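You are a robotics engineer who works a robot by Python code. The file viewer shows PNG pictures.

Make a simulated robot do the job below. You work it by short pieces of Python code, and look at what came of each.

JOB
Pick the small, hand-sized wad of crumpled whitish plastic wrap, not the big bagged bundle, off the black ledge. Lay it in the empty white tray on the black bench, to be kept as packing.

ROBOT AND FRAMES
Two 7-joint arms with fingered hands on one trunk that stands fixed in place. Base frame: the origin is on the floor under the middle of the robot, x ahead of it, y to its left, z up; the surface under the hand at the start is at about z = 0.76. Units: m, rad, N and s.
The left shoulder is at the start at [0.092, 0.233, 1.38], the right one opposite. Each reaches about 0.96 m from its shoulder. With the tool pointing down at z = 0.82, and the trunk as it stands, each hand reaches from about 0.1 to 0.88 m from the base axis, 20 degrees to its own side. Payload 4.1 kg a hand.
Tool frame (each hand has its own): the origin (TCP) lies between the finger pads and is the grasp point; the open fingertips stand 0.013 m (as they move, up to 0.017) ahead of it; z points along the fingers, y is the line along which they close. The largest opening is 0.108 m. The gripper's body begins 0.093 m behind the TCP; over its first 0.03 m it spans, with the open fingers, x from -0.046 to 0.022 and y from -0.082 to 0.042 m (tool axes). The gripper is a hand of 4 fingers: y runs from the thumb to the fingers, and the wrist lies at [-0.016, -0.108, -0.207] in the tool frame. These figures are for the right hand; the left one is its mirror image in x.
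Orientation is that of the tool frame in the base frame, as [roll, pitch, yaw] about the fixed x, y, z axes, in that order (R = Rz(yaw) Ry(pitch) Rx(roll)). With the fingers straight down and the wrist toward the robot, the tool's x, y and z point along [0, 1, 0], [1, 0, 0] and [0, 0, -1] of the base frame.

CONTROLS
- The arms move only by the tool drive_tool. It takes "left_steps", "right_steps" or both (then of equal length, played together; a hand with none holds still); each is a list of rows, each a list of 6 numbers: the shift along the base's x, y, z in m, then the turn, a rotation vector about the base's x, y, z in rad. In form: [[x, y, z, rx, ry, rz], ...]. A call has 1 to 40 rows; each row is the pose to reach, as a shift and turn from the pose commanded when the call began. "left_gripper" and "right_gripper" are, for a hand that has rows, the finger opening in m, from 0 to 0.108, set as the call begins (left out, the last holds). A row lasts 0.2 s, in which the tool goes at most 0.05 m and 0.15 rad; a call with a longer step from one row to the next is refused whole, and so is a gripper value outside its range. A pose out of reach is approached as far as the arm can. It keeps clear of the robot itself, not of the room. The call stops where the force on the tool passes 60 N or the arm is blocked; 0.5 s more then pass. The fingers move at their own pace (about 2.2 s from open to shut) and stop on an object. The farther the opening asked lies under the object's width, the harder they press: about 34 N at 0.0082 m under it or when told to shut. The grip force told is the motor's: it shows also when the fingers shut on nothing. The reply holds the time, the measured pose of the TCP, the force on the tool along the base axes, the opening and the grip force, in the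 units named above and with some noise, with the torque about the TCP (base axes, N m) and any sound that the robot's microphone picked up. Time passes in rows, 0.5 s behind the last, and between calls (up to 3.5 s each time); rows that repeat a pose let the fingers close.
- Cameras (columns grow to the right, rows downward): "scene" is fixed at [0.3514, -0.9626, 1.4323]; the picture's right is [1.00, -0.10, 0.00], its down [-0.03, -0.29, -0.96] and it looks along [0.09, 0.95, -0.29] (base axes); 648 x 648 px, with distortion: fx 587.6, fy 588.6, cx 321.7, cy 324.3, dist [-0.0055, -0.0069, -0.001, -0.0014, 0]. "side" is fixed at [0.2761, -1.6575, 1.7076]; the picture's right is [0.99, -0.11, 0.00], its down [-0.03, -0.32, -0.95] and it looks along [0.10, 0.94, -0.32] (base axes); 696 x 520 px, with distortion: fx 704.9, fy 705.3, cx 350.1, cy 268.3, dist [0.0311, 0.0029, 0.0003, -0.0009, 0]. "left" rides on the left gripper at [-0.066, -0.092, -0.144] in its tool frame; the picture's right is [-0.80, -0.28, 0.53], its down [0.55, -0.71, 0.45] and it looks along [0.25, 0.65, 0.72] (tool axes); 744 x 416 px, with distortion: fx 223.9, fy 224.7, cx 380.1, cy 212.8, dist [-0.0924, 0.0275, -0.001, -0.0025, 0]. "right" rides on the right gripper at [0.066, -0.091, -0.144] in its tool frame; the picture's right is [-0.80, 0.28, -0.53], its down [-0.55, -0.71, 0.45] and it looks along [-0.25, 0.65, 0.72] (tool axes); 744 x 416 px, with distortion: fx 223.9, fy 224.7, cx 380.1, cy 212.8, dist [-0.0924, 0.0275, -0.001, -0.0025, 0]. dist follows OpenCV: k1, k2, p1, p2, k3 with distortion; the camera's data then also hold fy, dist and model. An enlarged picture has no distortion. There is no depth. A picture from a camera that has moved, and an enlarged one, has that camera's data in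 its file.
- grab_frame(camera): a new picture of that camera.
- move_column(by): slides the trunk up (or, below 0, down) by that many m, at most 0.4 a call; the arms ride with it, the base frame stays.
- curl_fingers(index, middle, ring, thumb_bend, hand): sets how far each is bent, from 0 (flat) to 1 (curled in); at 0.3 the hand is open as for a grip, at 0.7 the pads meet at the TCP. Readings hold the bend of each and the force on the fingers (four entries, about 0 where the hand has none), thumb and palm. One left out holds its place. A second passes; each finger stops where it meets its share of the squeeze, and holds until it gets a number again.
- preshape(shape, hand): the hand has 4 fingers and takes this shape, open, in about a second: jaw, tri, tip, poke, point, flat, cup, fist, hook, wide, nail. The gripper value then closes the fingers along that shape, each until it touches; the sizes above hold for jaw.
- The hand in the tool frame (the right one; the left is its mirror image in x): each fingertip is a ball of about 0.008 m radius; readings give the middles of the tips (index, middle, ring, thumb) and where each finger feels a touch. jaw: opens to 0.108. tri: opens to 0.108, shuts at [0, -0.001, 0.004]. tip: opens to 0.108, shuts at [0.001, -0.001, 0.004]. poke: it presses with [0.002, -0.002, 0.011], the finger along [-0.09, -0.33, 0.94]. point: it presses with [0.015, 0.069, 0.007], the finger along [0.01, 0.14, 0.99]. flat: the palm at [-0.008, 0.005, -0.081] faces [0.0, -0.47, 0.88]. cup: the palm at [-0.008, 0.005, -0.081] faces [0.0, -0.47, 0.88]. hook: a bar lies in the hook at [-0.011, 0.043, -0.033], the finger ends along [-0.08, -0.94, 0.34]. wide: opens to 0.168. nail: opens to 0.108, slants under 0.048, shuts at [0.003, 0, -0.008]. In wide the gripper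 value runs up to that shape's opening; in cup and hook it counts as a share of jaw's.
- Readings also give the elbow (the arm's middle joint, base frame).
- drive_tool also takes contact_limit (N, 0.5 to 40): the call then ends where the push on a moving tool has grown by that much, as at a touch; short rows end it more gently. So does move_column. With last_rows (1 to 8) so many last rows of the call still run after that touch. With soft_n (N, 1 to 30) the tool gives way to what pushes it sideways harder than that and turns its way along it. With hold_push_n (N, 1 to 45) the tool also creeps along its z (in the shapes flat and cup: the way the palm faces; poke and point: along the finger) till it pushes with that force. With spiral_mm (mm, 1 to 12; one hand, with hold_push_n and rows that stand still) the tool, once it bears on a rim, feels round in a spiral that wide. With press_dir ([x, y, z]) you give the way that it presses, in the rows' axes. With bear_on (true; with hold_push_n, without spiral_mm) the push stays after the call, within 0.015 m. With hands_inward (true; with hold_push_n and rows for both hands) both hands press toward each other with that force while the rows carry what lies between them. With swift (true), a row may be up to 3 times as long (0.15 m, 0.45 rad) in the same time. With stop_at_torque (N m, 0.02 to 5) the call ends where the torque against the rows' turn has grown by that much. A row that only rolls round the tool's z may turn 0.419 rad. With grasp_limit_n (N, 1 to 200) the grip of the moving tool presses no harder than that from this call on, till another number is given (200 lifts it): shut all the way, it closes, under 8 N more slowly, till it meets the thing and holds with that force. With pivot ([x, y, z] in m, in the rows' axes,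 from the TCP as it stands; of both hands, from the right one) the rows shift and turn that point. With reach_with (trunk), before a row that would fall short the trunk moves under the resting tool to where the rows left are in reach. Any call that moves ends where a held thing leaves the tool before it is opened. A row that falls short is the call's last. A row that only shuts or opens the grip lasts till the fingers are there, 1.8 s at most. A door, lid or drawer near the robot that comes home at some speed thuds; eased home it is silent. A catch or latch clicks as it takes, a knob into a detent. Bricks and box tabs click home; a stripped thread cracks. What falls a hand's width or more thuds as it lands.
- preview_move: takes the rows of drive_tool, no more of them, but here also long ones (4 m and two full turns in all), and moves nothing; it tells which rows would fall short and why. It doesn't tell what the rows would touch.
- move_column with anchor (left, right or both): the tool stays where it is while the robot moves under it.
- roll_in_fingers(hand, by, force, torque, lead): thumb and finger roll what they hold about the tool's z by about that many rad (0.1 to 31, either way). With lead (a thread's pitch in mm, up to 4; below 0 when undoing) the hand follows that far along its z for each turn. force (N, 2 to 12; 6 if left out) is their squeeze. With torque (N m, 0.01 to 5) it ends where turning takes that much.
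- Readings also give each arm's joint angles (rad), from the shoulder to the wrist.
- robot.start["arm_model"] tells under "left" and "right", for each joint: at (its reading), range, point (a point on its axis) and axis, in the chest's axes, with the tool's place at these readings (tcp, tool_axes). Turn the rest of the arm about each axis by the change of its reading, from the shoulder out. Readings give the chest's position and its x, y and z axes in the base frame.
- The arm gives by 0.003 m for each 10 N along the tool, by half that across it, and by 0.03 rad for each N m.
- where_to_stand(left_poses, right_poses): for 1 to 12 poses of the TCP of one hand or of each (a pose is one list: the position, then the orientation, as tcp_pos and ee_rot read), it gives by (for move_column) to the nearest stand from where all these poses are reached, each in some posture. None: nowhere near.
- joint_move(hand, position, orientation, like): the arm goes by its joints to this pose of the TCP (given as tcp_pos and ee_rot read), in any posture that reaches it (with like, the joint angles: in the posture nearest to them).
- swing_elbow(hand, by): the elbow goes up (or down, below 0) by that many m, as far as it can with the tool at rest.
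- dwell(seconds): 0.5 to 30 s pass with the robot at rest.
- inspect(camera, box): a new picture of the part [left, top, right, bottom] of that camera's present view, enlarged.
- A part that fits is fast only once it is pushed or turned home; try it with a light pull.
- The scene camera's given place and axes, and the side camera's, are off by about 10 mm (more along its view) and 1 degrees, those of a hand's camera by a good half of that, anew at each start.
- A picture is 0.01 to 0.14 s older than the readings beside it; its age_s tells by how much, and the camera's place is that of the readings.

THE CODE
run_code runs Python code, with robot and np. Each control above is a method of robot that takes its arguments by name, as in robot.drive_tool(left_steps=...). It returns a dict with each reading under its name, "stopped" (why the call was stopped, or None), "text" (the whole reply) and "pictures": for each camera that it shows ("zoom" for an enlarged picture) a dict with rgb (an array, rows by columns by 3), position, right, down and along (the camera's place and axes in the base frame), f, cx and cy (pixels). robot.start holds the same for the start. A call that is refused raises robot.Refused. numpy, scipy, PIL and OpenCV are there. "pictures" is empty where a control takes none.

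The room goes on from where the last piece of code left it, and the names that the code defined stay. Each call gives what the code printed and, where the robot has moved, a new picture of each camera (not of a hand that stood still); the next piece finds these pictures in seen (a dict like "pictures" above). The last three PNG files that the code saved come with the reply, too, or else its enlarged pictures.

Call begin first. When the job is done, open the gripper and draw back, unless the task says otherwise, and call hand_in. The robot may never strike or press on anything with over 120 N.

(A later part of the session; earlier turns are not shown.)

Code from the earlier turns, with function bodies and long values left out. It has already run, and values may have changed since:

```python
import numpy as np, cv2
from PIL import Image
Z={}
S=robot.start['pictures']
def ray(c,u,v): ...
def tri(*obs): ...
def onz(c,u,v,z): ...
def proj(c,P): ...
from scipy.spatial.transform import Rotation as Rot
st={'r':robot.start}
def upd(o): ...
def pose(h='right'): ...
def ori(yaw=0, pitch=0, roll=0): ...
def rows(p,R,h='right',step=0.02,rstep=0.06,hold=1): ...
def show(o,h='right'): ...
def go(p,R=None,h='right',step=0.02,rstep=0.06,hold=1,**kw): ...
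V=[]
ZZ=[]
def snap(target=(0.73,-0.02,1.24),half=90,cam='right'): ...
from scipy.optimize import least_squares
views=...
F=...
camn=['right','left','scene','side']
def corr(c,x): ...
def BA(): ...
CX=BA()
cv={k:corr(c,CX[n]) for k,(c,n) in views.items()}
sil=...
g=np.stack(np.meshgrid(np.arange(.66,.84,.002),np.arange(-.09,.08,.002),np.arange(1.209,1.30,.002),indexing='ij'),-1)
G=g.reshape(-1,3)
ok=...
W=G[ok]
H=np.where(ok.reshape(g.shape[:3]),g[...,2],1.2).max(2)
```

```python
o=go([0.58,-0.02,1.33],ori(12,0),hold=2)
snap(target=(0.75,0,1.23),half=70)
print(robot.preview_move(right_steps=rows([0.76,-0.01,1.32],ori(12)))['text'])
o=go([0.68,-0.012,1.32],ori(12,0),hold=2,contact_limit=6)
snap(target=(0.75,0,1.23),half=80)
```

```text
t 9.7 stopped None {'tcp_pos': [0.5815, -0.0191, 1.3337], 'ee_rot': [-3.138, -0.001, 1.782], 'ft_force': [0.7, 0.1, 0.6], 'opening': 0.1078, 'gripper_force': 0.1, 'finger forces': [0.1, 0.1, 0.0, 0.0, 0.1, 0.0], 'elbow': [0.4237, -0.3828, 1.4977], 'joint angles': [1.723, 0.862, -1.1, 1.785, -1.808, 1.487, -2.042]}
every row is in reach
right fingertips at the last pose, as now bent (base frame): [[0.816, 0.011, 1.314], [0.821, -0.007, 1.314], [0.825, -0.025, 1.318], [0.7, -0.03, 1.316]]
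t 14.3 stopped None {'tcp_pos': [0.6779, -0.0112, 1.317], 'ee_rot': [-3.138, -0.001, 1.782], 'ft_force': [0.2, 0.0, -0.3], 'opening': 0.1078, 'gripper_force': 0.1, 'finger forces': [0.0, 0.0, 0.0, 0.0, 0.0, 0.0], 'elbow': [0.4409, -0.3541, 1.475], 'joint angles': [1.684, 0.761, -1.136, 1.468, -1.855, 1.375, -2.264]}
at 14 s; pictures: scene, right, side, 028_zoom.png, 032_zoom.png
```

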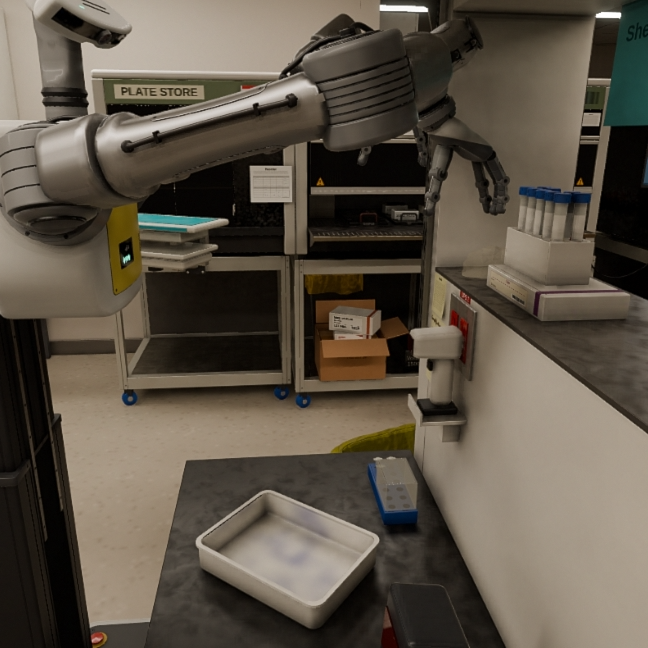

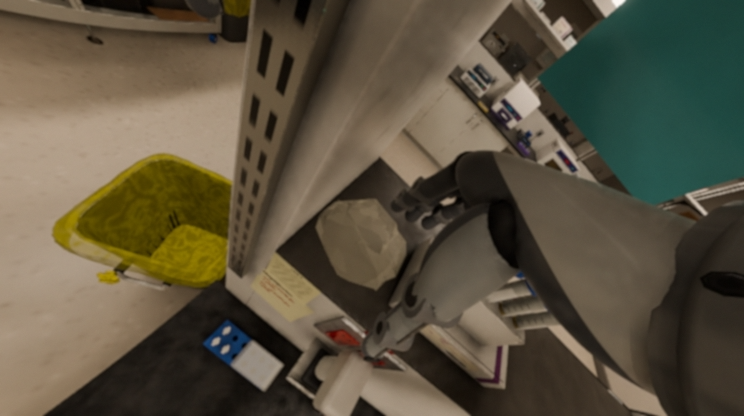

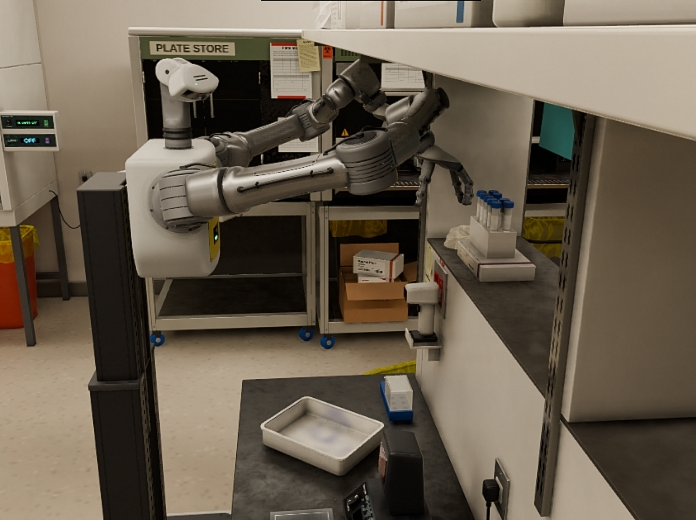

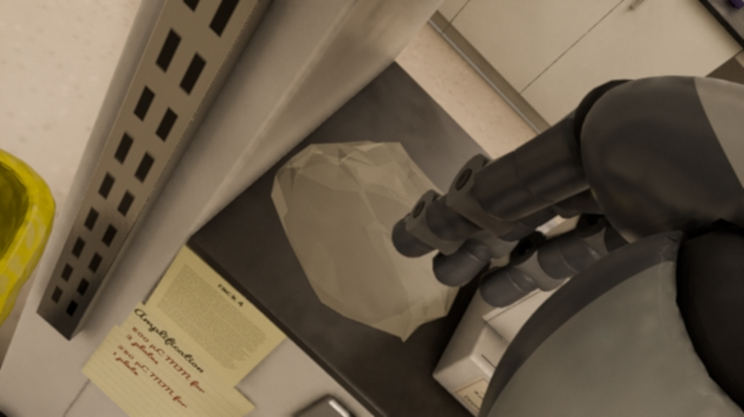

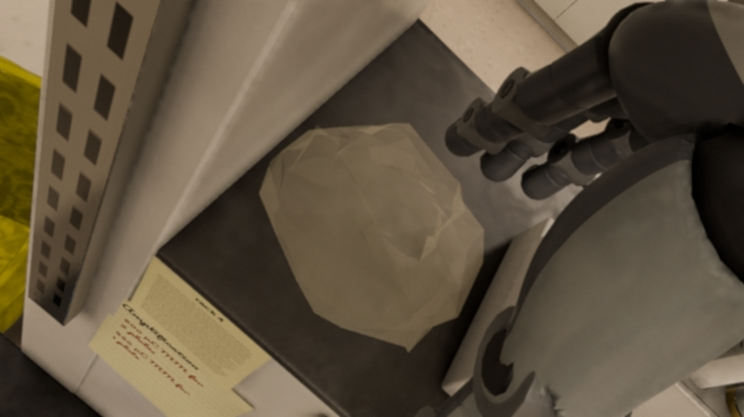

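```python
sc=corr(Z['sc2'],CX['scene'])
def ony(c,u,v,y):
    o,d=ray(c,u,v);return (o+d*(y-o[1])/d[1]).round(4)
print('beam underside',ony(sc,285,33,0.07),ony(sc,548,40,0.07))
print('wrist top',ony(corr(seen['scene'],CX['scene']),465,18,-0.05))
o=go([0.70,-0.008,1.295],ori(12,0),hold=1,contact_limit=6)
o=go([0.765,-0.005,1.295],ori(12,0),hold=2,contact_limit=6)
snap(target=(0.75,0,1.23),half=100)
z=robot.inspect(camera='scene',box=[400,0,648,320])
z=robot.inspect(camera='left',box=[380,0,744,250])
```

```text
beam underside [0.6713 0.07   1.6328] [0.9148 0.07   1.6334]
wrist top [ 0.6523 -0.05    1.602 ]
t 16.1 stopped None {'tcp_pos': [0.7002, -0.0087, 1.2955], 'ee_rot': [3.137, 0.001, 1.774], 'ft_force': [0.2, -0.2, 0.0], 'opening': 0.1078, 'gripper_force': 0.0, 'finger forces': [0.0, 0.0, 0.0, 0.1, 0.0, 0.0], 'elbow': [0.4511, -0.3435, 1.4635], 'joint angles': [1.66, 0.726, -1.157, 1.407, -1.888, 1.333, -2.283]}
t 19.3 stopped None {'tcp_pos': [0.7653, -0.0057, 1.2945], 'ee_rot': [3.14, 0.001, 1.784], 'ft_force': [0.4, 0.1, 0.5], 'opening': 0.1078, 'gripper_force': 0.1, 'finger forces': [0.1, 0.0, 0.0, 0.0, 0.0, 0.0], 'elbow': [0.4603, -0.307, 1.4528], 'joint angles': [1.663, 0.625, -1.155, 1.112, -1.869, 1.262, -2.485]}
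at 19 s; pictures: scene, right, side, 037_zoom.png, 038_zoom.png, 039_zoom.png
```

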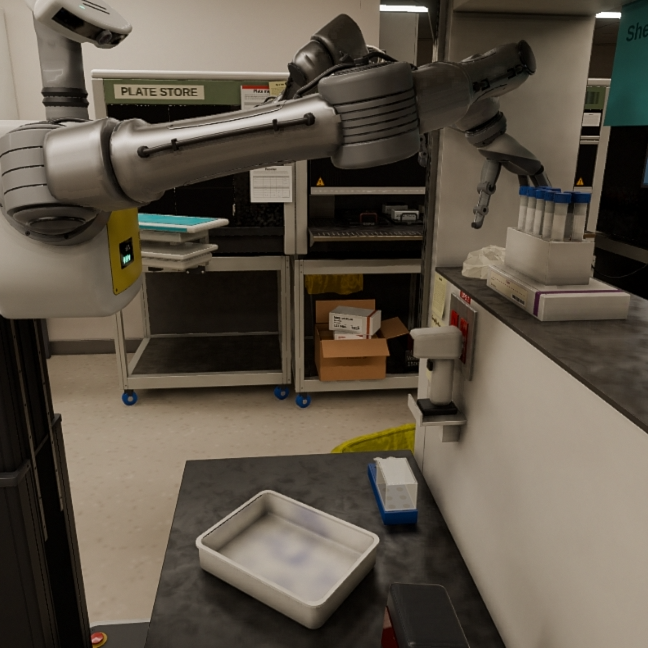

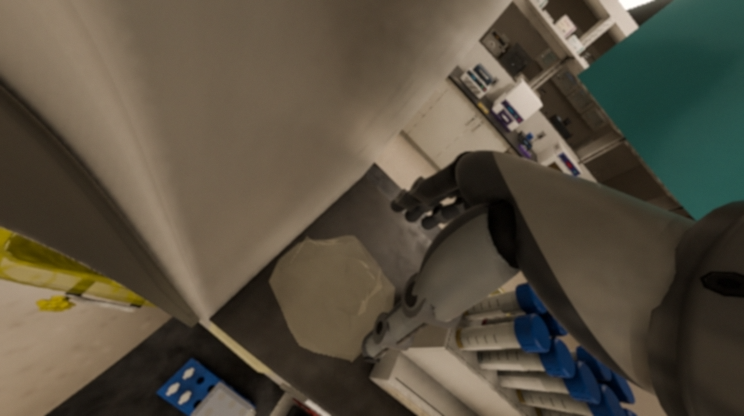

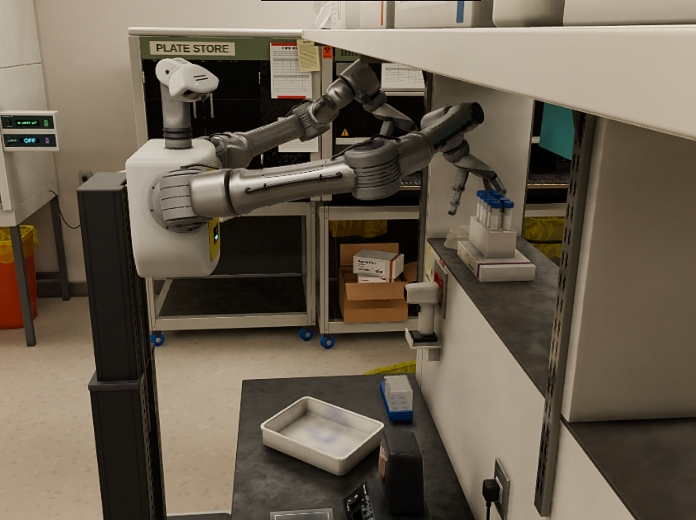

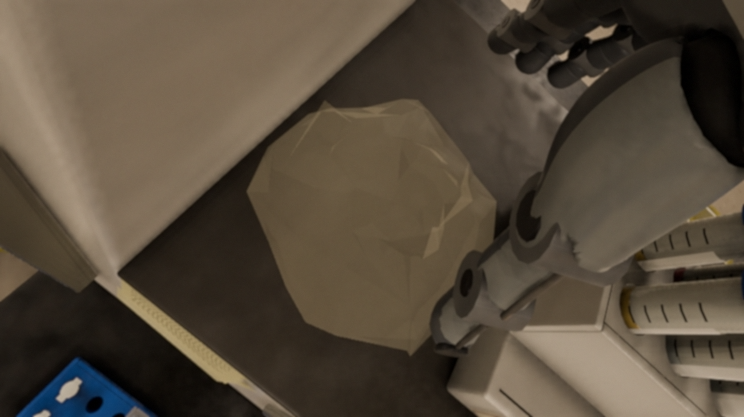

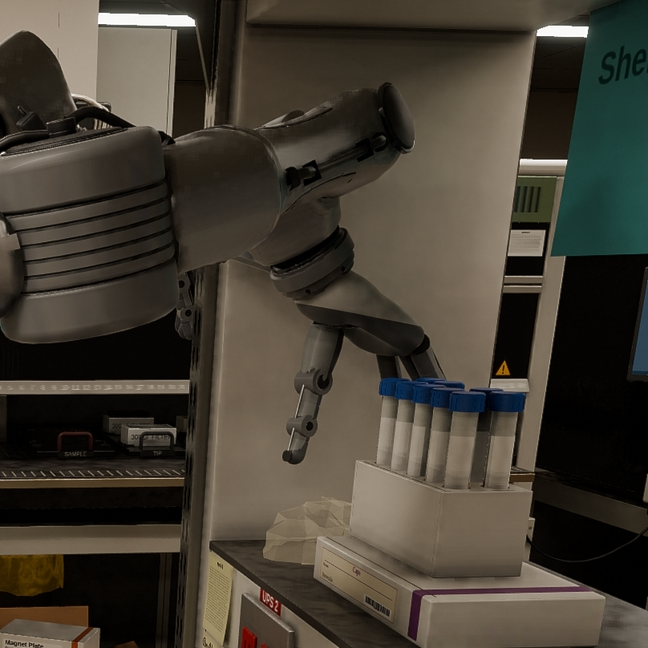

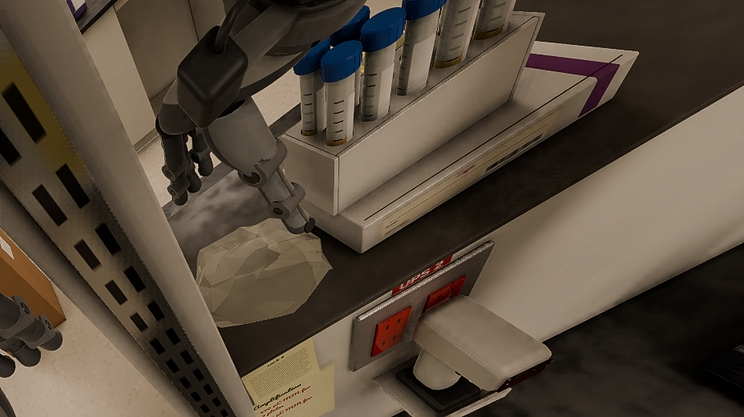

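```python
views.update({'r4':(ZZ[4],'right'),'r5':(ZZ[5],'right'),'r6':(ZZ[6],'right')}) if len(ZZ)>6 else views.update({'r4':(ZZ[3+0],'right')})
print(len(ZZ),[z['position'] for z in ZZ])
views['r4']=(ZZ[3],'right');views['r5']=(ZZ[4],'right');views['r6']=(ZZ[5],'right')
views['r1']=(ZZ[0],'right')
F['ledgeFront'].update(r4=(188,243),r5=(157,254),r6=(118,274))
F['ledgeBack'].update(r4=(395,61),r5=(419,19))
F['boxBot'].update(r4=(432,375),r5=(443,387),r6=(448,388))
F['note'].update(r4=(287,337),r5=(271,358))
F['wadtip'].update(r4=(405,341),r5=(409,351),r6=(411,355))
F['rail'].update(r4=(69,340),r5=(63,325))
F['rackTop'].update(r6=(603,329))
F['wadL']=dict(r2=(269,169),r3=(258,170),r4=(271,196),r5=(260,194),r6=(247,192))
F['wadF']=dict(r4=(321,302),r5=(313,311),r6=(305,321))
F['wadB']=dict(r2=(360,145),r3=(338,144),r4=(400,142),r5=(408,123),r6=(418,100))
CX=BA()
cv={k:corr(c,CX[n]) for k,(c,n) in views.items()}
sil['r5']=[(260,194),(272,161),(308,131),(320,128),(408,123),(459,182),(463,201),(483,228),(483,255),(457,315),(432,327),(409,351),(360,336),(313,311),(295,276)]
sil['r6']=[(247,192),(268,147),(300,120),(326,101),(360,106),(418,100),(465,160),(474,177),(496,202),(497,240),(460,320),(430,336),(411,355),(360,343),(305,321),(280,275)]
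ok=np.ones(len(G),bool)
for k,p in sil.items():
    m=np.zeros(cv[k]['rgb'].shape[:2],np.uint8);cv2.fillPoly(m,[np.array(p,np.int32)],1);m=cv2.dilate(m,np.ones((3,3),np.uint8))
    uv=np.round(proj(cv[k],G)).astype(int);ins=(uv[:,0]>=0)&(uv[:,0]<m.shape[1])&(uv[:,1]>=0)&(uv[:,1]<m.shape[0])
    t=np.zeros(len(G),bool);t[ins]=m[uv[ins,1],uv[ins,0]]>0;ok&=t
W=G[ok];print(W.min(0),W.max(0),W.mean(0))
H=np.where(ok.reshape(g.shape[:3]),g[...,2],1.2).max(2)
print('   y  ',' '.join('%3d'%round(y*1000) for y in g[0,::-4,0,1]))
for i in range(g.shape[0]-1,-1,-3):
    print('%.3f '%g[i,0,0,0],' '.join('%3d'%round((h-1.209)*1000) if h>1.205 else '  .' for h in H[i,::-4]))
for a in range(-40,41,10):
    d=np.array([np.cos(np.radians(a)),np.sin(np.radians(a))]);W2=W[W[:,2]>1.216];q=W2[:,:2]@d;print(a,round(q.max()-q.min(),3))
```

```text
6 [array([ 0.2583, -0.1241,  1.4761]), array([ 0.3934, -0.1077,  1.4553]), array([ 0.4161, -0.0359,  1.3979]), array([0.4791, 0.0237, 1.4797]), array([0.575 , 0.0315, 1.4632]), array([0.6627, 0.0398, 1.4408])]
[[-0.0064 -0.0029  0.0008  0.0136 -0.0007  0.0014]
 [ 0.0026 -0.0013 -0.0009  0.0028  0.0058 -0.0067]
 [ 0.004  -0.0004 -0.013  -0.0164  0.0025 -0.005 ]
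 [ 0.002  -0.0021 -0.0049  0.0052  0.005  -0.0156]] rms 2.104628130234023
ledgeFront [0.6707 0.0705 1.2042] [0.0021 0.0024 0.0028]
ledgeBack [0.923  0.0701 1.2065] [0.0028 0.0025 0.0029]
boxBot [ 0.7135 -0.08    1.2061] [0.002  0.0023 0.0027]
note [ 6.6960e-01 -9.0000e-04  1.1979e+00] [0.002  0.0023 0.0029]
plate [ 0.6694 -0.042   1.1837] [0.0022 0.0024 0.0028]
wadtip [ 0.7132 -0.0529  1.211 ] [0.0021 0.0023 0.0028]
rackTop [ 0.7406 -0.0783  1.3001] [0.0021 0.0023 0.0027]
rackBot [ 0.7408 -0.0763  1.2406] [0.0021 0.0024 0.0027]
rail [0.6572 0.0947 1.0393] [0.0022 0.0025 0.0035]
note2 [ 0.6704 -0.0223  1.1175] [0.0024 0.0024 0.0033]
bench1 [0.1769 0.1689 0.7641] [0.0025 0.004  0.0065]
bench2 [0.6756 0.1699 0.7609] [0.0032 0.0042 0.0051]
boxR [ 0.7108 -0.2826  1.2099] [0.002  0.0028 0.0027]
wadL [0.7189 0.0571 1.217 ] [0.0022 0.0024 0.0031]
wadF [ 0.6983 -0.0027  1.2027] [0.0022 0.0024 0.0034]
wadB [0.795  0.0275 1.2487] [0.0038 0.0026 0.0033]
[ 0.698 -0.064  1.209] [0.826 0.064 1.263] [ 0.75499874 -0.00188148  1.22714632]
   y    78  70  62  54  46  38  30  22  14   6  -2 -10 -18 -26 -34 -42 -50 -58 -66 -74 -82 -90
0.838    .   .   .   .   .   .   .   .   .   .   .   .   .   .   .   .   .   .   .   .   .   .
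0.832    .   .   .   .   .   .   .   .   .   .   .   .   .   .   .   .   .   .   .   .   .   .
0.826    .   .   .   .   .   .   .   2   0   .   .   .   .   .   .   .   .   .   .   .   .   .
0.820    .   .   .   .   .   .   .  10   8   6   2   2   .   .   .   .   .   .   .   .   .   .
0.814    .   .   .   .   .   .   8  18  14  14  10  10   8   4   0   .   .   .   .   .   .   .
0.808    .   .   .   .   .   .  18  24  24  22  20  18  16  12   8   6   4   .   .   .   .   .
0.802    .   .   .   .   .  10  24  30  30  28  28  24  22  20  16  14  12   .   .   .   .   .
0.796    .   .   .   .   2  18  30  34  32  34  34  32  30  24  20  18  14   .   .   .   .   .
0.790    .   .   .   0   8  24  34  36  34  36  38  38  36  30  22  20  18   .   .   .   .   .
0.784    .   .   .   6  20  32  36  38  36  38  40  40  40  34  24  22  20   0   .   .   .   .
0.778    .   .   0  14  26  34  38  40  40  42  42  44  44  38  28  26  22   6   .   .   .   .
0.772    .   .   6  20  28  36  40  40  42  42  42  44  46  42  30  28  26  16   .   .   .   .
0.766    .   .  12  22  30  36  40  42  44  44  44  44  46  46  32  30  28  20   .   .   .   .
0.760    .   .  16  24  30  38  40  42  44  44  46  46  48  48  34  32  30  20   .   .   .   .
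0.754    .   .  18  24  32  38  40  42  44  46  46  48  48  50  38  36  34  22   .   .   .   .
0.748    .   .  18  26  32  36  38  42  44  46  48  48  50  50  40  38  36  22   .   .   .   .
0.742    .   .  18  28  32  34  36  38  42  44  48  50  50  52  42  42  36  22   .   .   .   .
0.736    .   .  18  28  30  32  34  38  40  42  46  48  50  52  46  44  36  22   .   .   .   .
0.730    .   .   .  26  28  30  34  36  38  40  42  46  48  50  48  46  36   2   .   .   .   .
0.724    .   .   .  18  24  28  32  34  36  38  40  44  46  48  50  48  28   .   .   .   .   .
0.718    .   .   .   8  14  20  26  32  34  36  38  42  44  46  48  44  14   .   .   .   .   .
0.712    .   .   .   .   .   8  16  22  28  34  38  40  42  44  46  32   8   .   .   .   .   .
0.706    .   .   .   .   .   .   .   2  14  24  28  34  40  42  44   .   .   .   .   .   .   .
0.700    .   .   .   .   .   .   .   .   .   .  12  22  30   .   .   .   .   .   .   .   .   .
0.694    .   .   .   .   .   .   .   .   .   .   .   .   .   .   .   .   .   .   .   .   .   .
0.688    .   .   .   .   .   .   .   .   .   .   .   .   .   .   .   .   .   .   .   .   .   .
0.682    .   .   .   .   .   .   .   .   .   .   .   .   .   .   .   .   .   .   .   .   .   .
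0.676    .   .   .   .   .   .   .   .   .   .   .   .   .   .   .   .   .   .   .   .   .   .
0.670    .   .   .   .   .   .   .   .   .   .   .   .   .   .   .   .   .   .   .   .   .   .
0.664    .   .   .   .   .   .   .   .   .   .   .   .   .   .   .   .   .   .   .   .   .   .
-40 0.134
-30 0.128
-20 0.119
-10 0.117
0 0.122
10 0.126
20 0.129
30 0.131
40 0.13
at 19 s; pictures: none, as the robot has not moved
```

```python
for n in F:
    p,e=tri(*[(cv[k],*uv) for k,uv in F[n].items()]);print(n,p,dict(zip(F[n],e)))
o=go([0.755,-0.001,1.295],ori(10,0,3),hold=2,contact_limit=5)
o=upd(robot.preshape(shape='wide',hand='right'));show(o);print(o['right_fingertips'])
o=upd(robot.drive_tool(right_steps=[[0]*6]*4,right_gripper=0.15));show(o);print(o['right_fingertips'])
def tips(h='right'):
    p,R=pose(h);return (p+R.apply(st['r'][h+'_fingertips'])).round(4)
print(tips())
snap(target=(0.75,0,1.23),half=110)
z=robot.inspect(camera='scene',box=[420,120,600,300])
z=robot.inspect(camera='left',box=[400,30,640,220])
```

```text
ledgeFront [0.67   0.0698 1.2046] {'r0': 0.0008, 'r1': 0.001, 'r2': 0.0012, 'r3': 0.001, 's': 0.0013, 'sd': 0.0014, 'r4': 0.0027, 'r5': 0.002, 'r6': 0.0013}
ledgeBack [0.923  0.07   1.2066] {'r0': 0.0013, 'r1': 0.002, 'r2': 0.0016, 'r3': 0.0005, 'sd': 0.0006, 'r4': 0.0004, 'r5': 0.0025}
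boxBot [ 0.7132 -0.08    1.2061] {'r0': 0.0, 'r1': 0.0012, 'r2': 0.0017, 'l': 0.0001, 's': 0.0004, 'sd': 0.0002, 'r4': 0.0003, 'r5': 0.0014, 'r6': 0.0008}
note [ 6.7000e-01 -9.0000e-04  1.1976e+00] {'r0': 0.0009, 'r1': 0.0013, 'r2': 0.0009, 'r3': 0.0013, 'l': 0.0004, 's': 0.0017, 'r4': 0.001, 'r5': 0.0009}
plate [ 0.6691 -0.042   1.184 ] {'r0': 0.0008, 'r1': 0.0009, 'r2': 0.0009, 'r3': 0.0002, 'l': 0.0014, 's': 0.0016}
wadtip [ 0.7128 -0.0529  1.2114] {'r0': 0.0002, 'r1': 0.0011, 'r2': 0.0006, 'r3': 0.0008, 'l': 0.0008, 'r4': 0.0008, 'r5': 0.0012, 'r6': 0.0009}
rackTop [ 0.7403 -0.0778  1.3003] {'r0': 0.0028, 'r1': 0.0018, 'r2': 0.0009, 'l': 0.0002, 's': 0.0009, 'sd': 0.0004, 'r6': 0.0008}
rackBot [ 0.7408 -0.0762  1.2406] {'r0': 0.0008, 'r1': 0.0011, 'r2': 0.0014, 'l': 0.0014, 's': 0.0002, 'sd': 0.0009}
rail [0.6571 0.0945 1.0399] {'r0': 0.0015, 'r1': 0.002, 'r2': 0.0015, 'r3': 0.0013, 'r4': 0.0012, 'r5': 0.0002}
note2 [ 0.6704 -0.0224  1.1174] {'r0': 0.0009, 'r1': 0.0008, 'r2': 0.0006, 'r3': 0.001, 'l': 0.0002}
bench1 [0.1769 0.169  0.7643] {'S': 0.0009, 'R0': 0.0008, 'R1': 0.0005, 'SD': 0.0005}
bench2 [0.6752 0.1697 0.7604] {'S': 0.0015, 'R0': 0.0023, 'R1': 0.0022, 'SD': 0.0011, 'L': 0.0032}
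boxR [ 0.7108 -0.2826  1.2099] {'s': 0.0001, 'r0': 0.0001, 'sd': 0.0}
wadL [0.7172 0.0571 1.2192] {'r2': 0.0014, 'r3': 0.0029, 'r4': 0.0011, 'r5': 0.0015, 'r6': 0.0018}
wadF [ 0.698  -0.0027  1.2036] {'r4': 0.0009, 'r5': 0.0009, 'r6': 0.0005}
wadB [0.7918 0.0325 1.2443] {'r2': 0.0134, 'r3': 0.0119, 'r4': 0.0084, 'r5': 0.0076, 'r6': 0.0096}
t 20.3 stopped None {'tcp_pos': [0.7556, 0.0002, 1.295], 'ee_rot': [3.14, -0.056, 1.744], 'ft_force': [0.0, 0.2, 0.7], 'opening': 0.1078, 'gripper_force': 0.0, 'finger forces': [0.0, 0.0, 0.1, 0.0, 0.0, 0.0], 'elbow': [0.4597, -0.3158, 1.4554], 'joint angles': [1.651, 0.641, -1.143, 1.161, -1.864, 1.26, -2.4]}
t 21.2 stopped None {'tcp_pos': [0.7559, 0.0003, 1.2948], 'ee_rot': [-3.141, -0.056, 1.744], 'ft_force': [0.4, -0.4, 0.1], 'opening': 0.1634, 'gripper_force': 0.1, 'finger forces': [0.0, 0.0, 0.0, 0.0, 0.0, 0.0], 'elbow': [0.4597, -0.3158, 1.4554], 'joint angles': [1.651, 0.641, -1.143, 1.159, -1.864, 1.26, -2.402]}
[[0.0089, 0.091, -0.0179], [-0.0104, 0.0884, -0.0164], [-0.0286, 0.0905, -0.0213], [-0.0095, -0.089, -0.015]]
t 22.6 stopped None {'tcp_pos': [0.7558, 0.0002, 1.2948], 'ee_rot': [-3.141, -0.056, 1.744], 'ft_force': [-0.4, -0.1, -1.1], 'opening': 0.1496, 'gripper_force': 0.1, 'finger forces': [0.0, 0.0, 0.0, 0.0, 0.1, 0.0], 'elbow': [0.4597, -0.3158, 1.4554], 'joint angles': [1.651, 0.641, -1.143, 1.159, -1.864, 1.26, -2.402]}
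[[0.0077, 0.0827, -0.0095], [-0.0097, 0.082, -0.0096], [-0.0273, 0.0827, -0.0142], [-0.0104, -0.0809, -0.0101]]
[[ 0.836   0.0215  1.3047]
 [ 0.8383  0.0043  1.3038]
 [ 0.8421 -0.0132  1.3074]
 [ 0.678  -0.0245  1.3043]]
at 23 s; pictures: scene, right, side, 045_zoom.png, 046_zoom.png, 047_zoom.png
```

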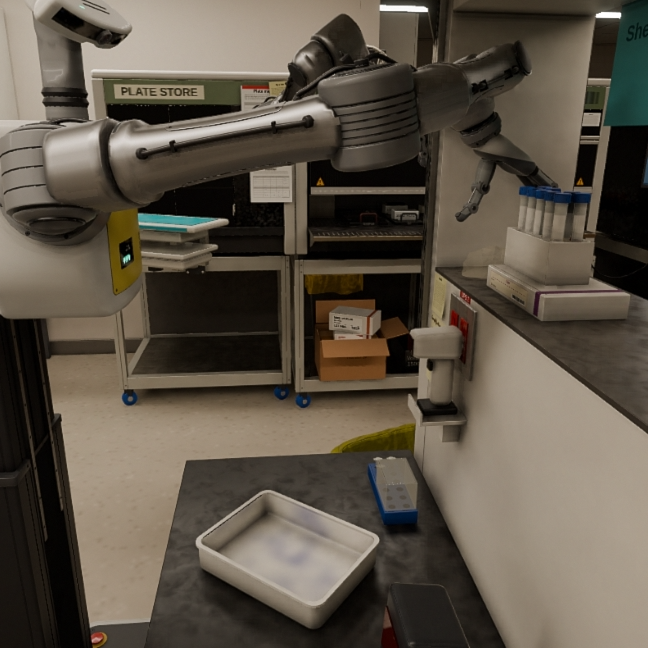

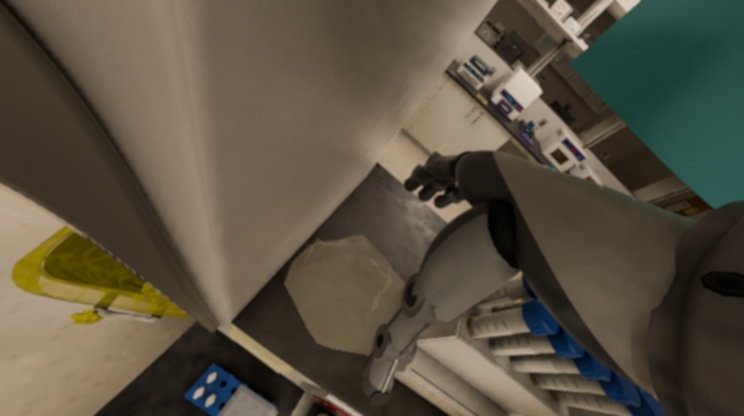

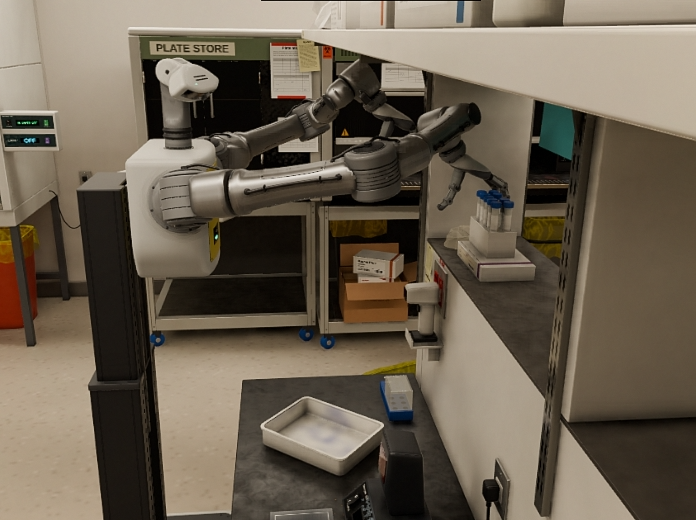

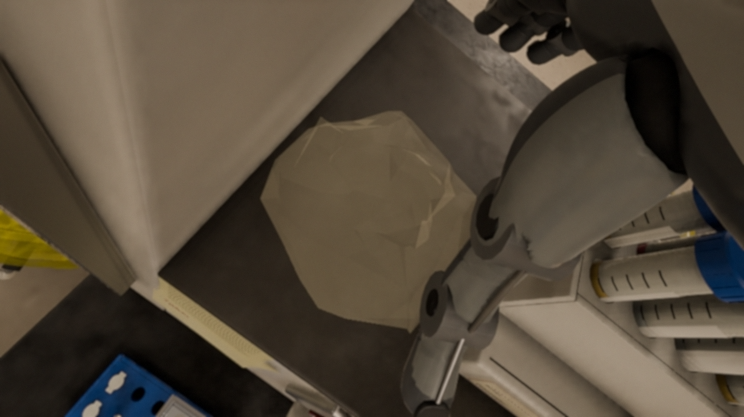

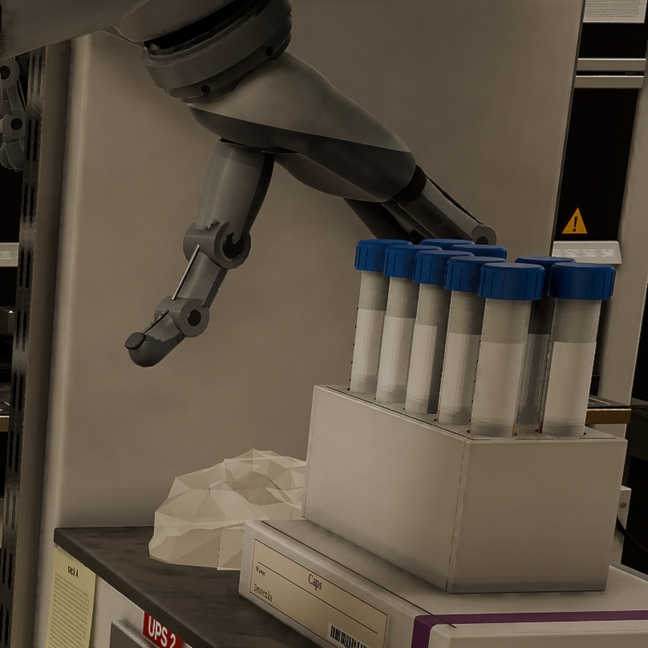

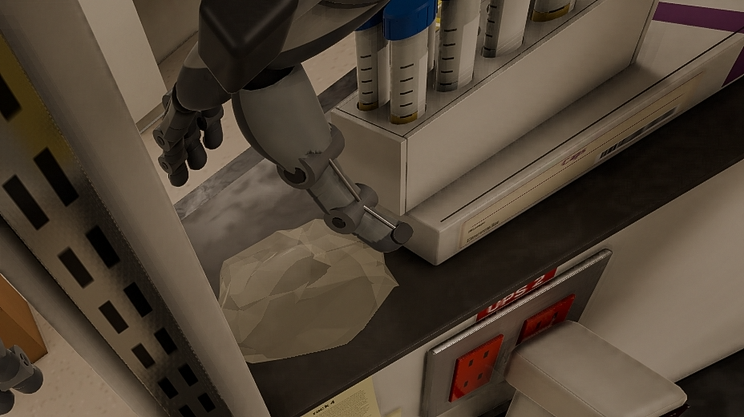

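```python
F.pop('wadB')
views['r7']=(ZZ[6],'right')
F['ledgeFront'].update(r7=(158,275));F['wadtip'].update(r7=(409,333));F['rackTop'].update(r7=(575,300));F['wadF'].update(r7=(318,307));F['wadL'].update(r7=(260,199))
CX=BA()
cv={k:corr(c,CX[n]) for k,(c,n) in views.items()}
print('wadB',tri((cv['r5'],408,123),(cv['r6'],418,100),(cv['r7'],401,110)),tri((cv['r4'],400,142),(cv['r5'],408,123),(cv['r6'],418,100)))
print('wadB2',tri((cv['r5'],459,182),(cv['r6'],465,160)), 'wadR',tri((cv['r5'],483,228),(cv['r6'],496,202)))
def overlay(cam,box,P,name):
    z=robot.inspect(camera=cam,box=box)['pictures']['zoom'];c=corr(z,CX[cam]);im=z['rgb'].copy()
    for u,v in proj(c,P): cv2.circle(im,(int(round(u)),int(round(v))),3,(255,0,0),-1)
    Image.fromarray(im).save(name);return z
T=tips()
overlay('scene',[420,120,600,300],T,'a.png');overlay('left',[400,30,640,220],T,'b.png');_=overlay('right',[250,130,500,416],T,'c.png')
```

```text
[[-0.0062 -0.0038  0.0004  0.0132 -0.0011  0.001 ]
 [ 0.002  -0.0014 -0.0011  0.0025  0.0055 -0.007 ]
 [ 0.004  -0.0008 -0.0131 -0.0161  0.0024 -0.0045]
 [ 0.0022 -0.0025 -0.0051  0.0055  0.0049 -0.0151]] rms 0.9357413695389822
ledgeFront [0.6709 0.0709 1.2048] [0.002  0.0023 0.0027]
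ledgeBack [0.9233 0.0707 1.2069] [0.0027 0.0024 0.0028]
boxBot [ 0.7137 -0.0796  1.2066] [0.0019 0.0021 0.0025]
note [ 6.6980e-01 -4.0000e-04  1.1984e+00] [0.002  0.0022 0.0027]
plate [ 0.6696 -0.0414  1.1842] [0.0021 0.0022 0.0027]
wadtip [ 0.7134 -0.0522  1.2115] [0.002  0.0022 0.0026]
rackTop [ 0.7408 -0.0777  1.3006] [0.0019 0.0022 0.0026]
rackBot [ 0.7411 -0.0758  1.2411] [0.0021 0.0023 0.0026]
rail [0.6573 0.0952 1.0397] [0.0022 0.0023 0.0034]
note2 [ 0.6706 -0.0218  1.118 ] [0.0023 0.0023 0.0031]
bench1 [0.1767 0.1693 0.765 ] [0.0024 0.004  0.0064]
bench2 [0.6755 0.1705 0.7614] [0.0032 0.0041 0.005 ]
boxR [ 0.7111 -0.2821  1.2103] [0.002  0.0027 0.0025]
wadL [0.7193 0.0578 1.2174] [0.002  0.0023 0.0029]
wadF [ 0.6986 -0.0021  1.2032] [0.002  0.0022 0.0032]
wadB (array([0.8105, 0.0258, 1.2326]), [0.0001, 0.0005, 0.0006]) (array([0.8037, 0.0261, 1.2409]), [0.0008, 0.0012, 0.0005])
wadB2 (array([ 0.7996, -0.0178,  1.2365]), [0.0012, 0.0012]) wadR (array([ 0.8038, -0.0527,  1.2185]), [0.0002, 0.0002])
at 23 s; pictures: a.png, b.png, c.png
```

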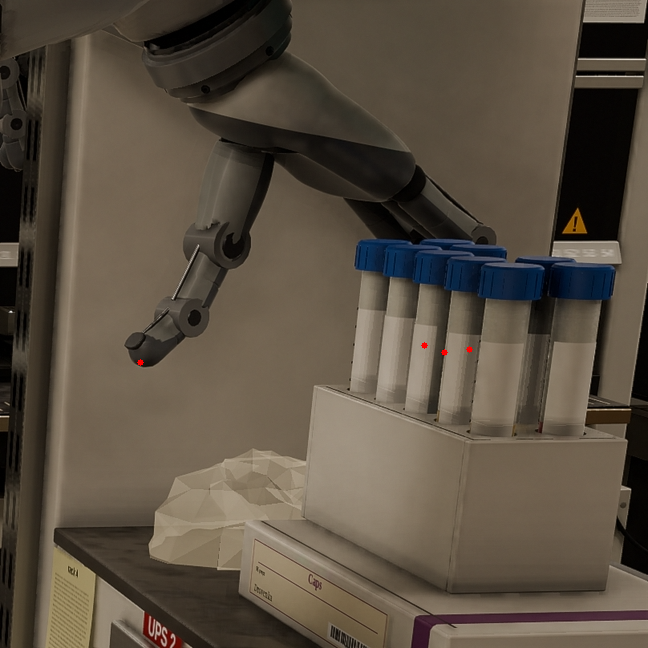

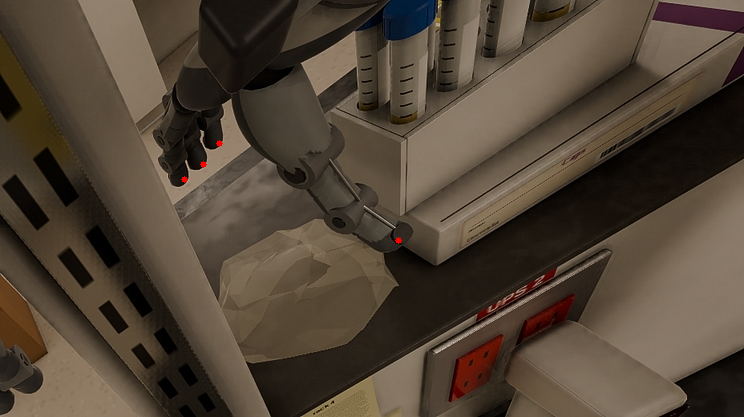

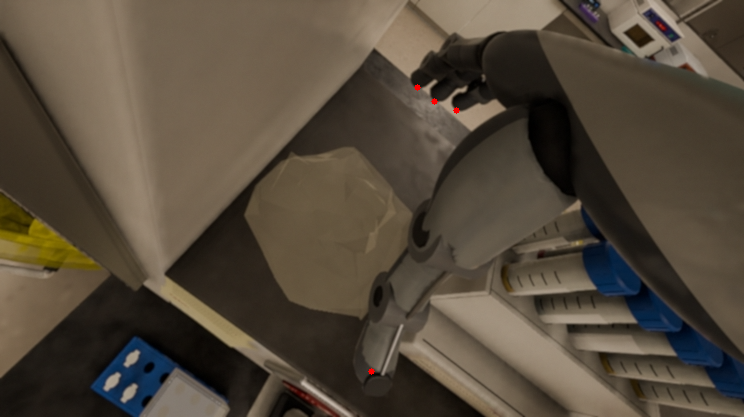

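```python
o=go([0.754,0.002,1.255],ori(10,0,3),step=0.005,hold=2,contact_limit=3)
if not o['stopped']:
    o=go([0.754,0.002,1.235],ori(10,0,3),step=0.004,hold=2,contact_limit=3)
T=tips();print(T)
overlay('scene',[420,120,600,300],T,'a.png');overlay('left',[400,30,640,220],T,'b.png');_=overlay('right',[250,130,500,416],T,'c.png')
```

```text
t 24.8 stopped None {'tcp_pos': [0.7519, 0.001, 1.2581], 'ee_rot': [-3.14, -0.049, 1.746], 'ft_force': [0.5, -0.6, -0.2], 'opening': 0.1496, 'gripper_force': 0.1, 'finger forces': [0.1, 0.1, 0.1, 0.0, 0.0, 0.1], 'elbow': [0.4627, -0.3194, 1.433], 'joint angles': [1.607, 0.639, -1.171, 1.203, -1.901, 1.225, -2.358]}
t 26.6 stopped None {'tcp_pos': [0.7557, 0.0035, 1.2347], 'ee_rot': [-3.14, -0.053, 1.741], 'ft_force': [0.1, -0.5, -0.3], 'opening': 0.1496, 'gripper_force': 0.0, 'finger forces': [0.0, 0.0, 0.1, 0.0, 0.0, 0.0], 'elbow': [0.4631, -0.3189, 1.4246], 'joint angles': [1.58, 0.627, -1.183, 1.201, -1.92, 1.192, -2.346]}
[[ 0.836   0.0246  1.2445]
 [ 0.8383  0.0074  1.244 ]
 [ 0.842  -0.0101  1.2473]
 [ 0.6783 -0.0209  1.2452]]
at 27 s; pictures: scene, right, side, a.png, b.png, c.png
```

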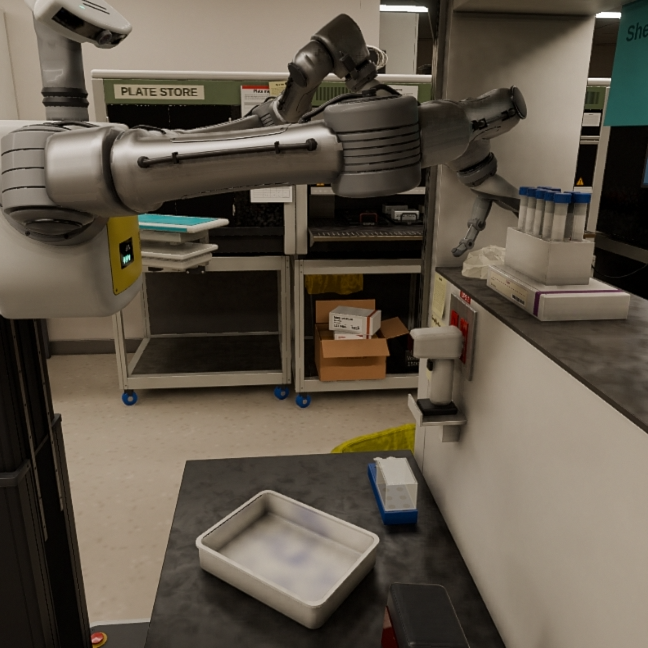

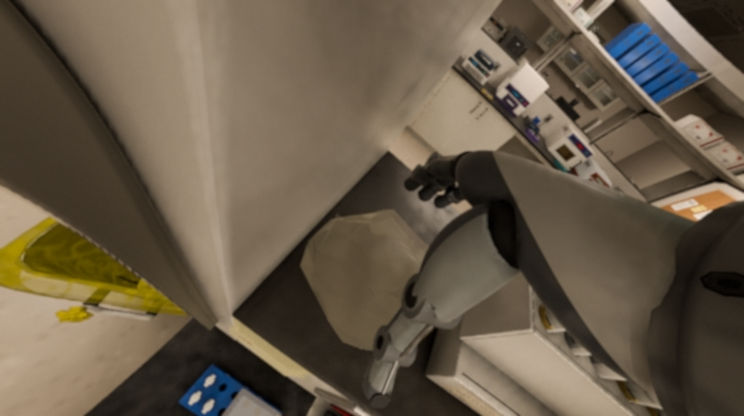

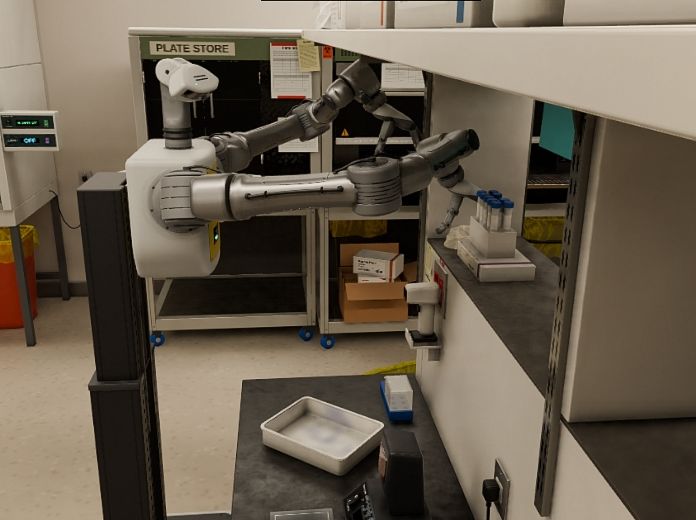

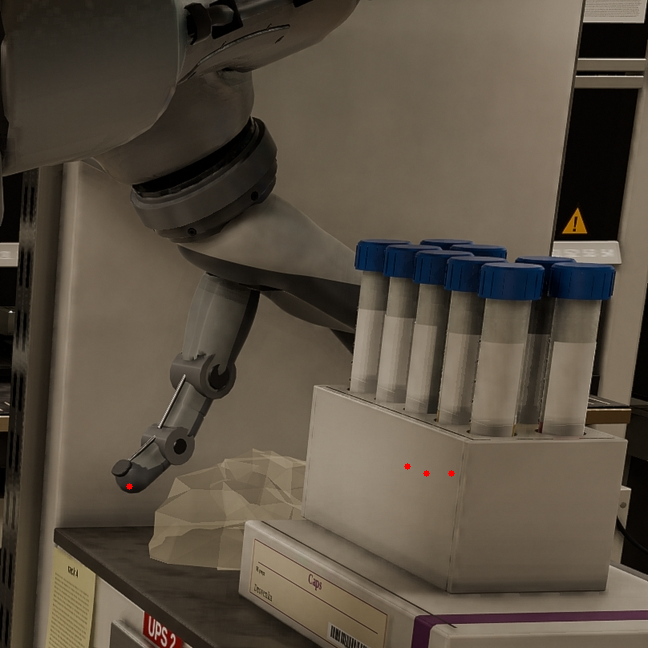

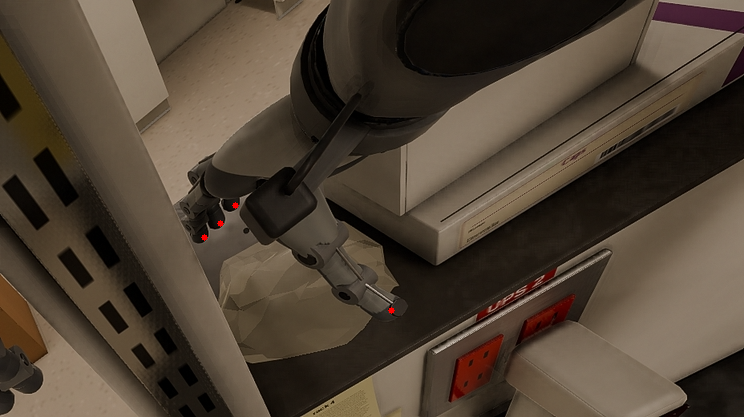

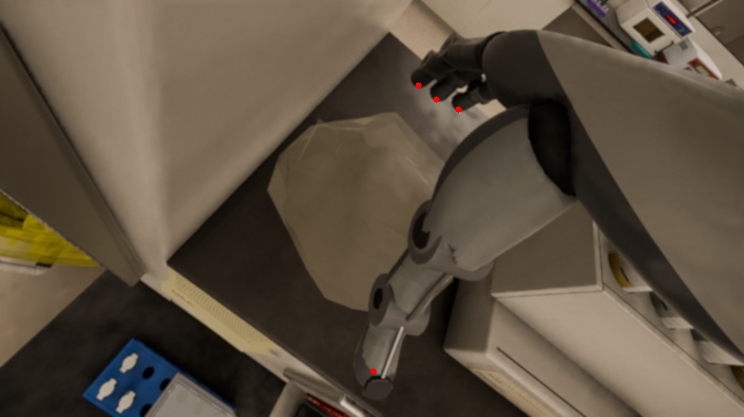

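```python
o=go([0.754,0.003,1.219],ori(10,0,3),step=0.003,hold=2,contact_limit=3)
print(tips())
if not o['stopped']:
    o=upd(robot.drive_tool(right_steps=[[0]*6]*6,right_gripper=0.122,grasp_limit_n=6));show(o);print(tips())
    o=upd(robot.drive_tool(right_steps=[[0]*6]*12,right_gripper=0.06,grasp_limit_n=6));show(o);print(tips());print(o['text'])
T=tips()
overlay('scene',[420,180,560,320],T,'a.png');overlay('left',[400,70,620,240],T,'b.png');_=overlay('right',[250,130,500,416],T,'c.png')
```

```text
t 28.4 stopped None {'tcp_pos': [0.7529, 0.0, 1.2188], 'ee_rot': [3.136, -0.052, 1.754], 'ft_force': [0.6, 0.4, -0.5], 'opening': 0.1496, 'gripper_force': 0.0, 'finger forces': [0.1, 0.0, 0.0, 0.1, 0.0, 0.0], 'elbow': [0.4649, -0.3245, 1.4136], 'joint angles': [1.557, 0.632, -1.196, 1.223, -1.941, 1.168, -2.334]}
[[ 0.8329  0.0221  1.2291]
 [ 0.8354  0.005   1.2287]
 [ 0.8392 -0.0125  1.232 ]
 [ 0.6758 -0.0254  1.2287]]
t 31.0 stopped None {'tcp_pos': [0.753, 0.0001, 1.2189], 'ee_rot': [3.136, -0.052, 1.754], 'ft_force': [0.5, 0.4, 0.3], 'opening': 0.1211, 'gripper_force': 0.0, 'finger forces': [0.0, 0.0, 0.0, 0.0, 0.0, 0.0], 'elbow': [0.4649, -0.3245, 1.4136], 'joint angles': [1.557, 0.632, -1.196, 1.223, -1.941, 1.168, -2.334]}
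[[ 0.8183  0.02    1.2199]
 [ 0.8229  0.0024  1.2187]
 [ 0.8253 -0.0142  1.2217]
 [ 0.6876 -0.0207  1.22  ]]
t 34.3 stopped None {'tcp_pos': [0.7552, 0.0015, 1.2175], 'ee_rot': [3.136, -0.05, 1.754], 'ft_force': [-0.7, 0.2, 0.9], 'opening': 0.0679, 'gripper_force': 6.1, 'finger forces': [0.0, 0.0, 0.0, 0.1, 0.0, 0.1], 'elbow': [0.4641, -0.3241, 1.4174], 'joint angles': [1.557, 0.63, -1.196, 1.222, -1.941, 1.166, -2.335]}
[[ 7.9260e-01  1.7200e-02  1.2149e+00]
 [ 7.9460e-01 -1.1000e-03  1.2133e+00]
 [ 7.9470e-01 -1.8500e-02  1.2167e+00]
 [ 7.1090e-01 -1.1600e-02  1.2138e+00]]
time_s: 34.3
left_tcp_pos: [0.6046, 0.1739, 1.3878]
left_ee_rot: [-3.14, 0.001, 1.57]
left_ft_force: [-0.2, -0.1, 0.1]
left_mean force: [-0.01, 0.05, -0.03]
left_torque: [0.01, -0.01, 0.03]
left_opening: 0.1074
left_gripper_force: 0.1
left_shape: jaw
left_bend: [0.3, 0.3, 0.3, 0.3]
left_finger forces: [0.0, 0.0, 0.0, 0.0, 0.0, 0.0]
left_fingertips: [[-0.0091, 0.0605, 0.0041], [0.01, 0.0611, 0.0039], [0.0281, 0.0622, -0.0001], [0.0066, -0.0618, 0.0018]]
left_joint angles: [1.492, 1.1, -0.838, 2.155, 1.321, -1.735, 1.311]
left_elbow: [0.3744, 0.4794, 1.4527]
right_tcp_pos: [0.7552, 0.0015, 1.2175]
right_ee_rot: [3.136, -0.05, 1.754]
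right_ft_force: [-0.7, 0.2, 0.9]
right_mean force: [0.03, 0.15, 0.16]
right_torque: [-0.01, -0.01, -0.01]
right_opening: 0.0679
right_gripper_force: 6.1
right_shape: wide
right_bend: [0.47, 0.48, 0.5, 0.43]
right_finger forces: [0.0, 0.0, 0.0, 0.1, 0.0, 0.1]
right_fingertips: [[0.0085, 0.0396, 0.0033], [-0.0099, 0.0383, 0.0039], [-0.0269, 0.0352, -0.0003], [-0.005, -0.046, 0.0032]]
right_joint angles: [1.557, 0.63, -1.196, 1.222, -1.941, 1.166, -2.335]
right_elbow: [0.4641, -0.3241, 1.4174]
right joints allow a turn about the tool's z of: [1.571, -0.349]
trunk travel left (down, up): [-0.868, 0.072]
chest position: [0.0073, 0.0008, 1.3606]
chest axes: [[1.0, 0.0, -0.0049], [0.0, 1.0, -0.0007], [0.0049, 0.0007, 1.0]]
at 34 s; pictures: scene, right, side, a.png, b.png, c.png
```

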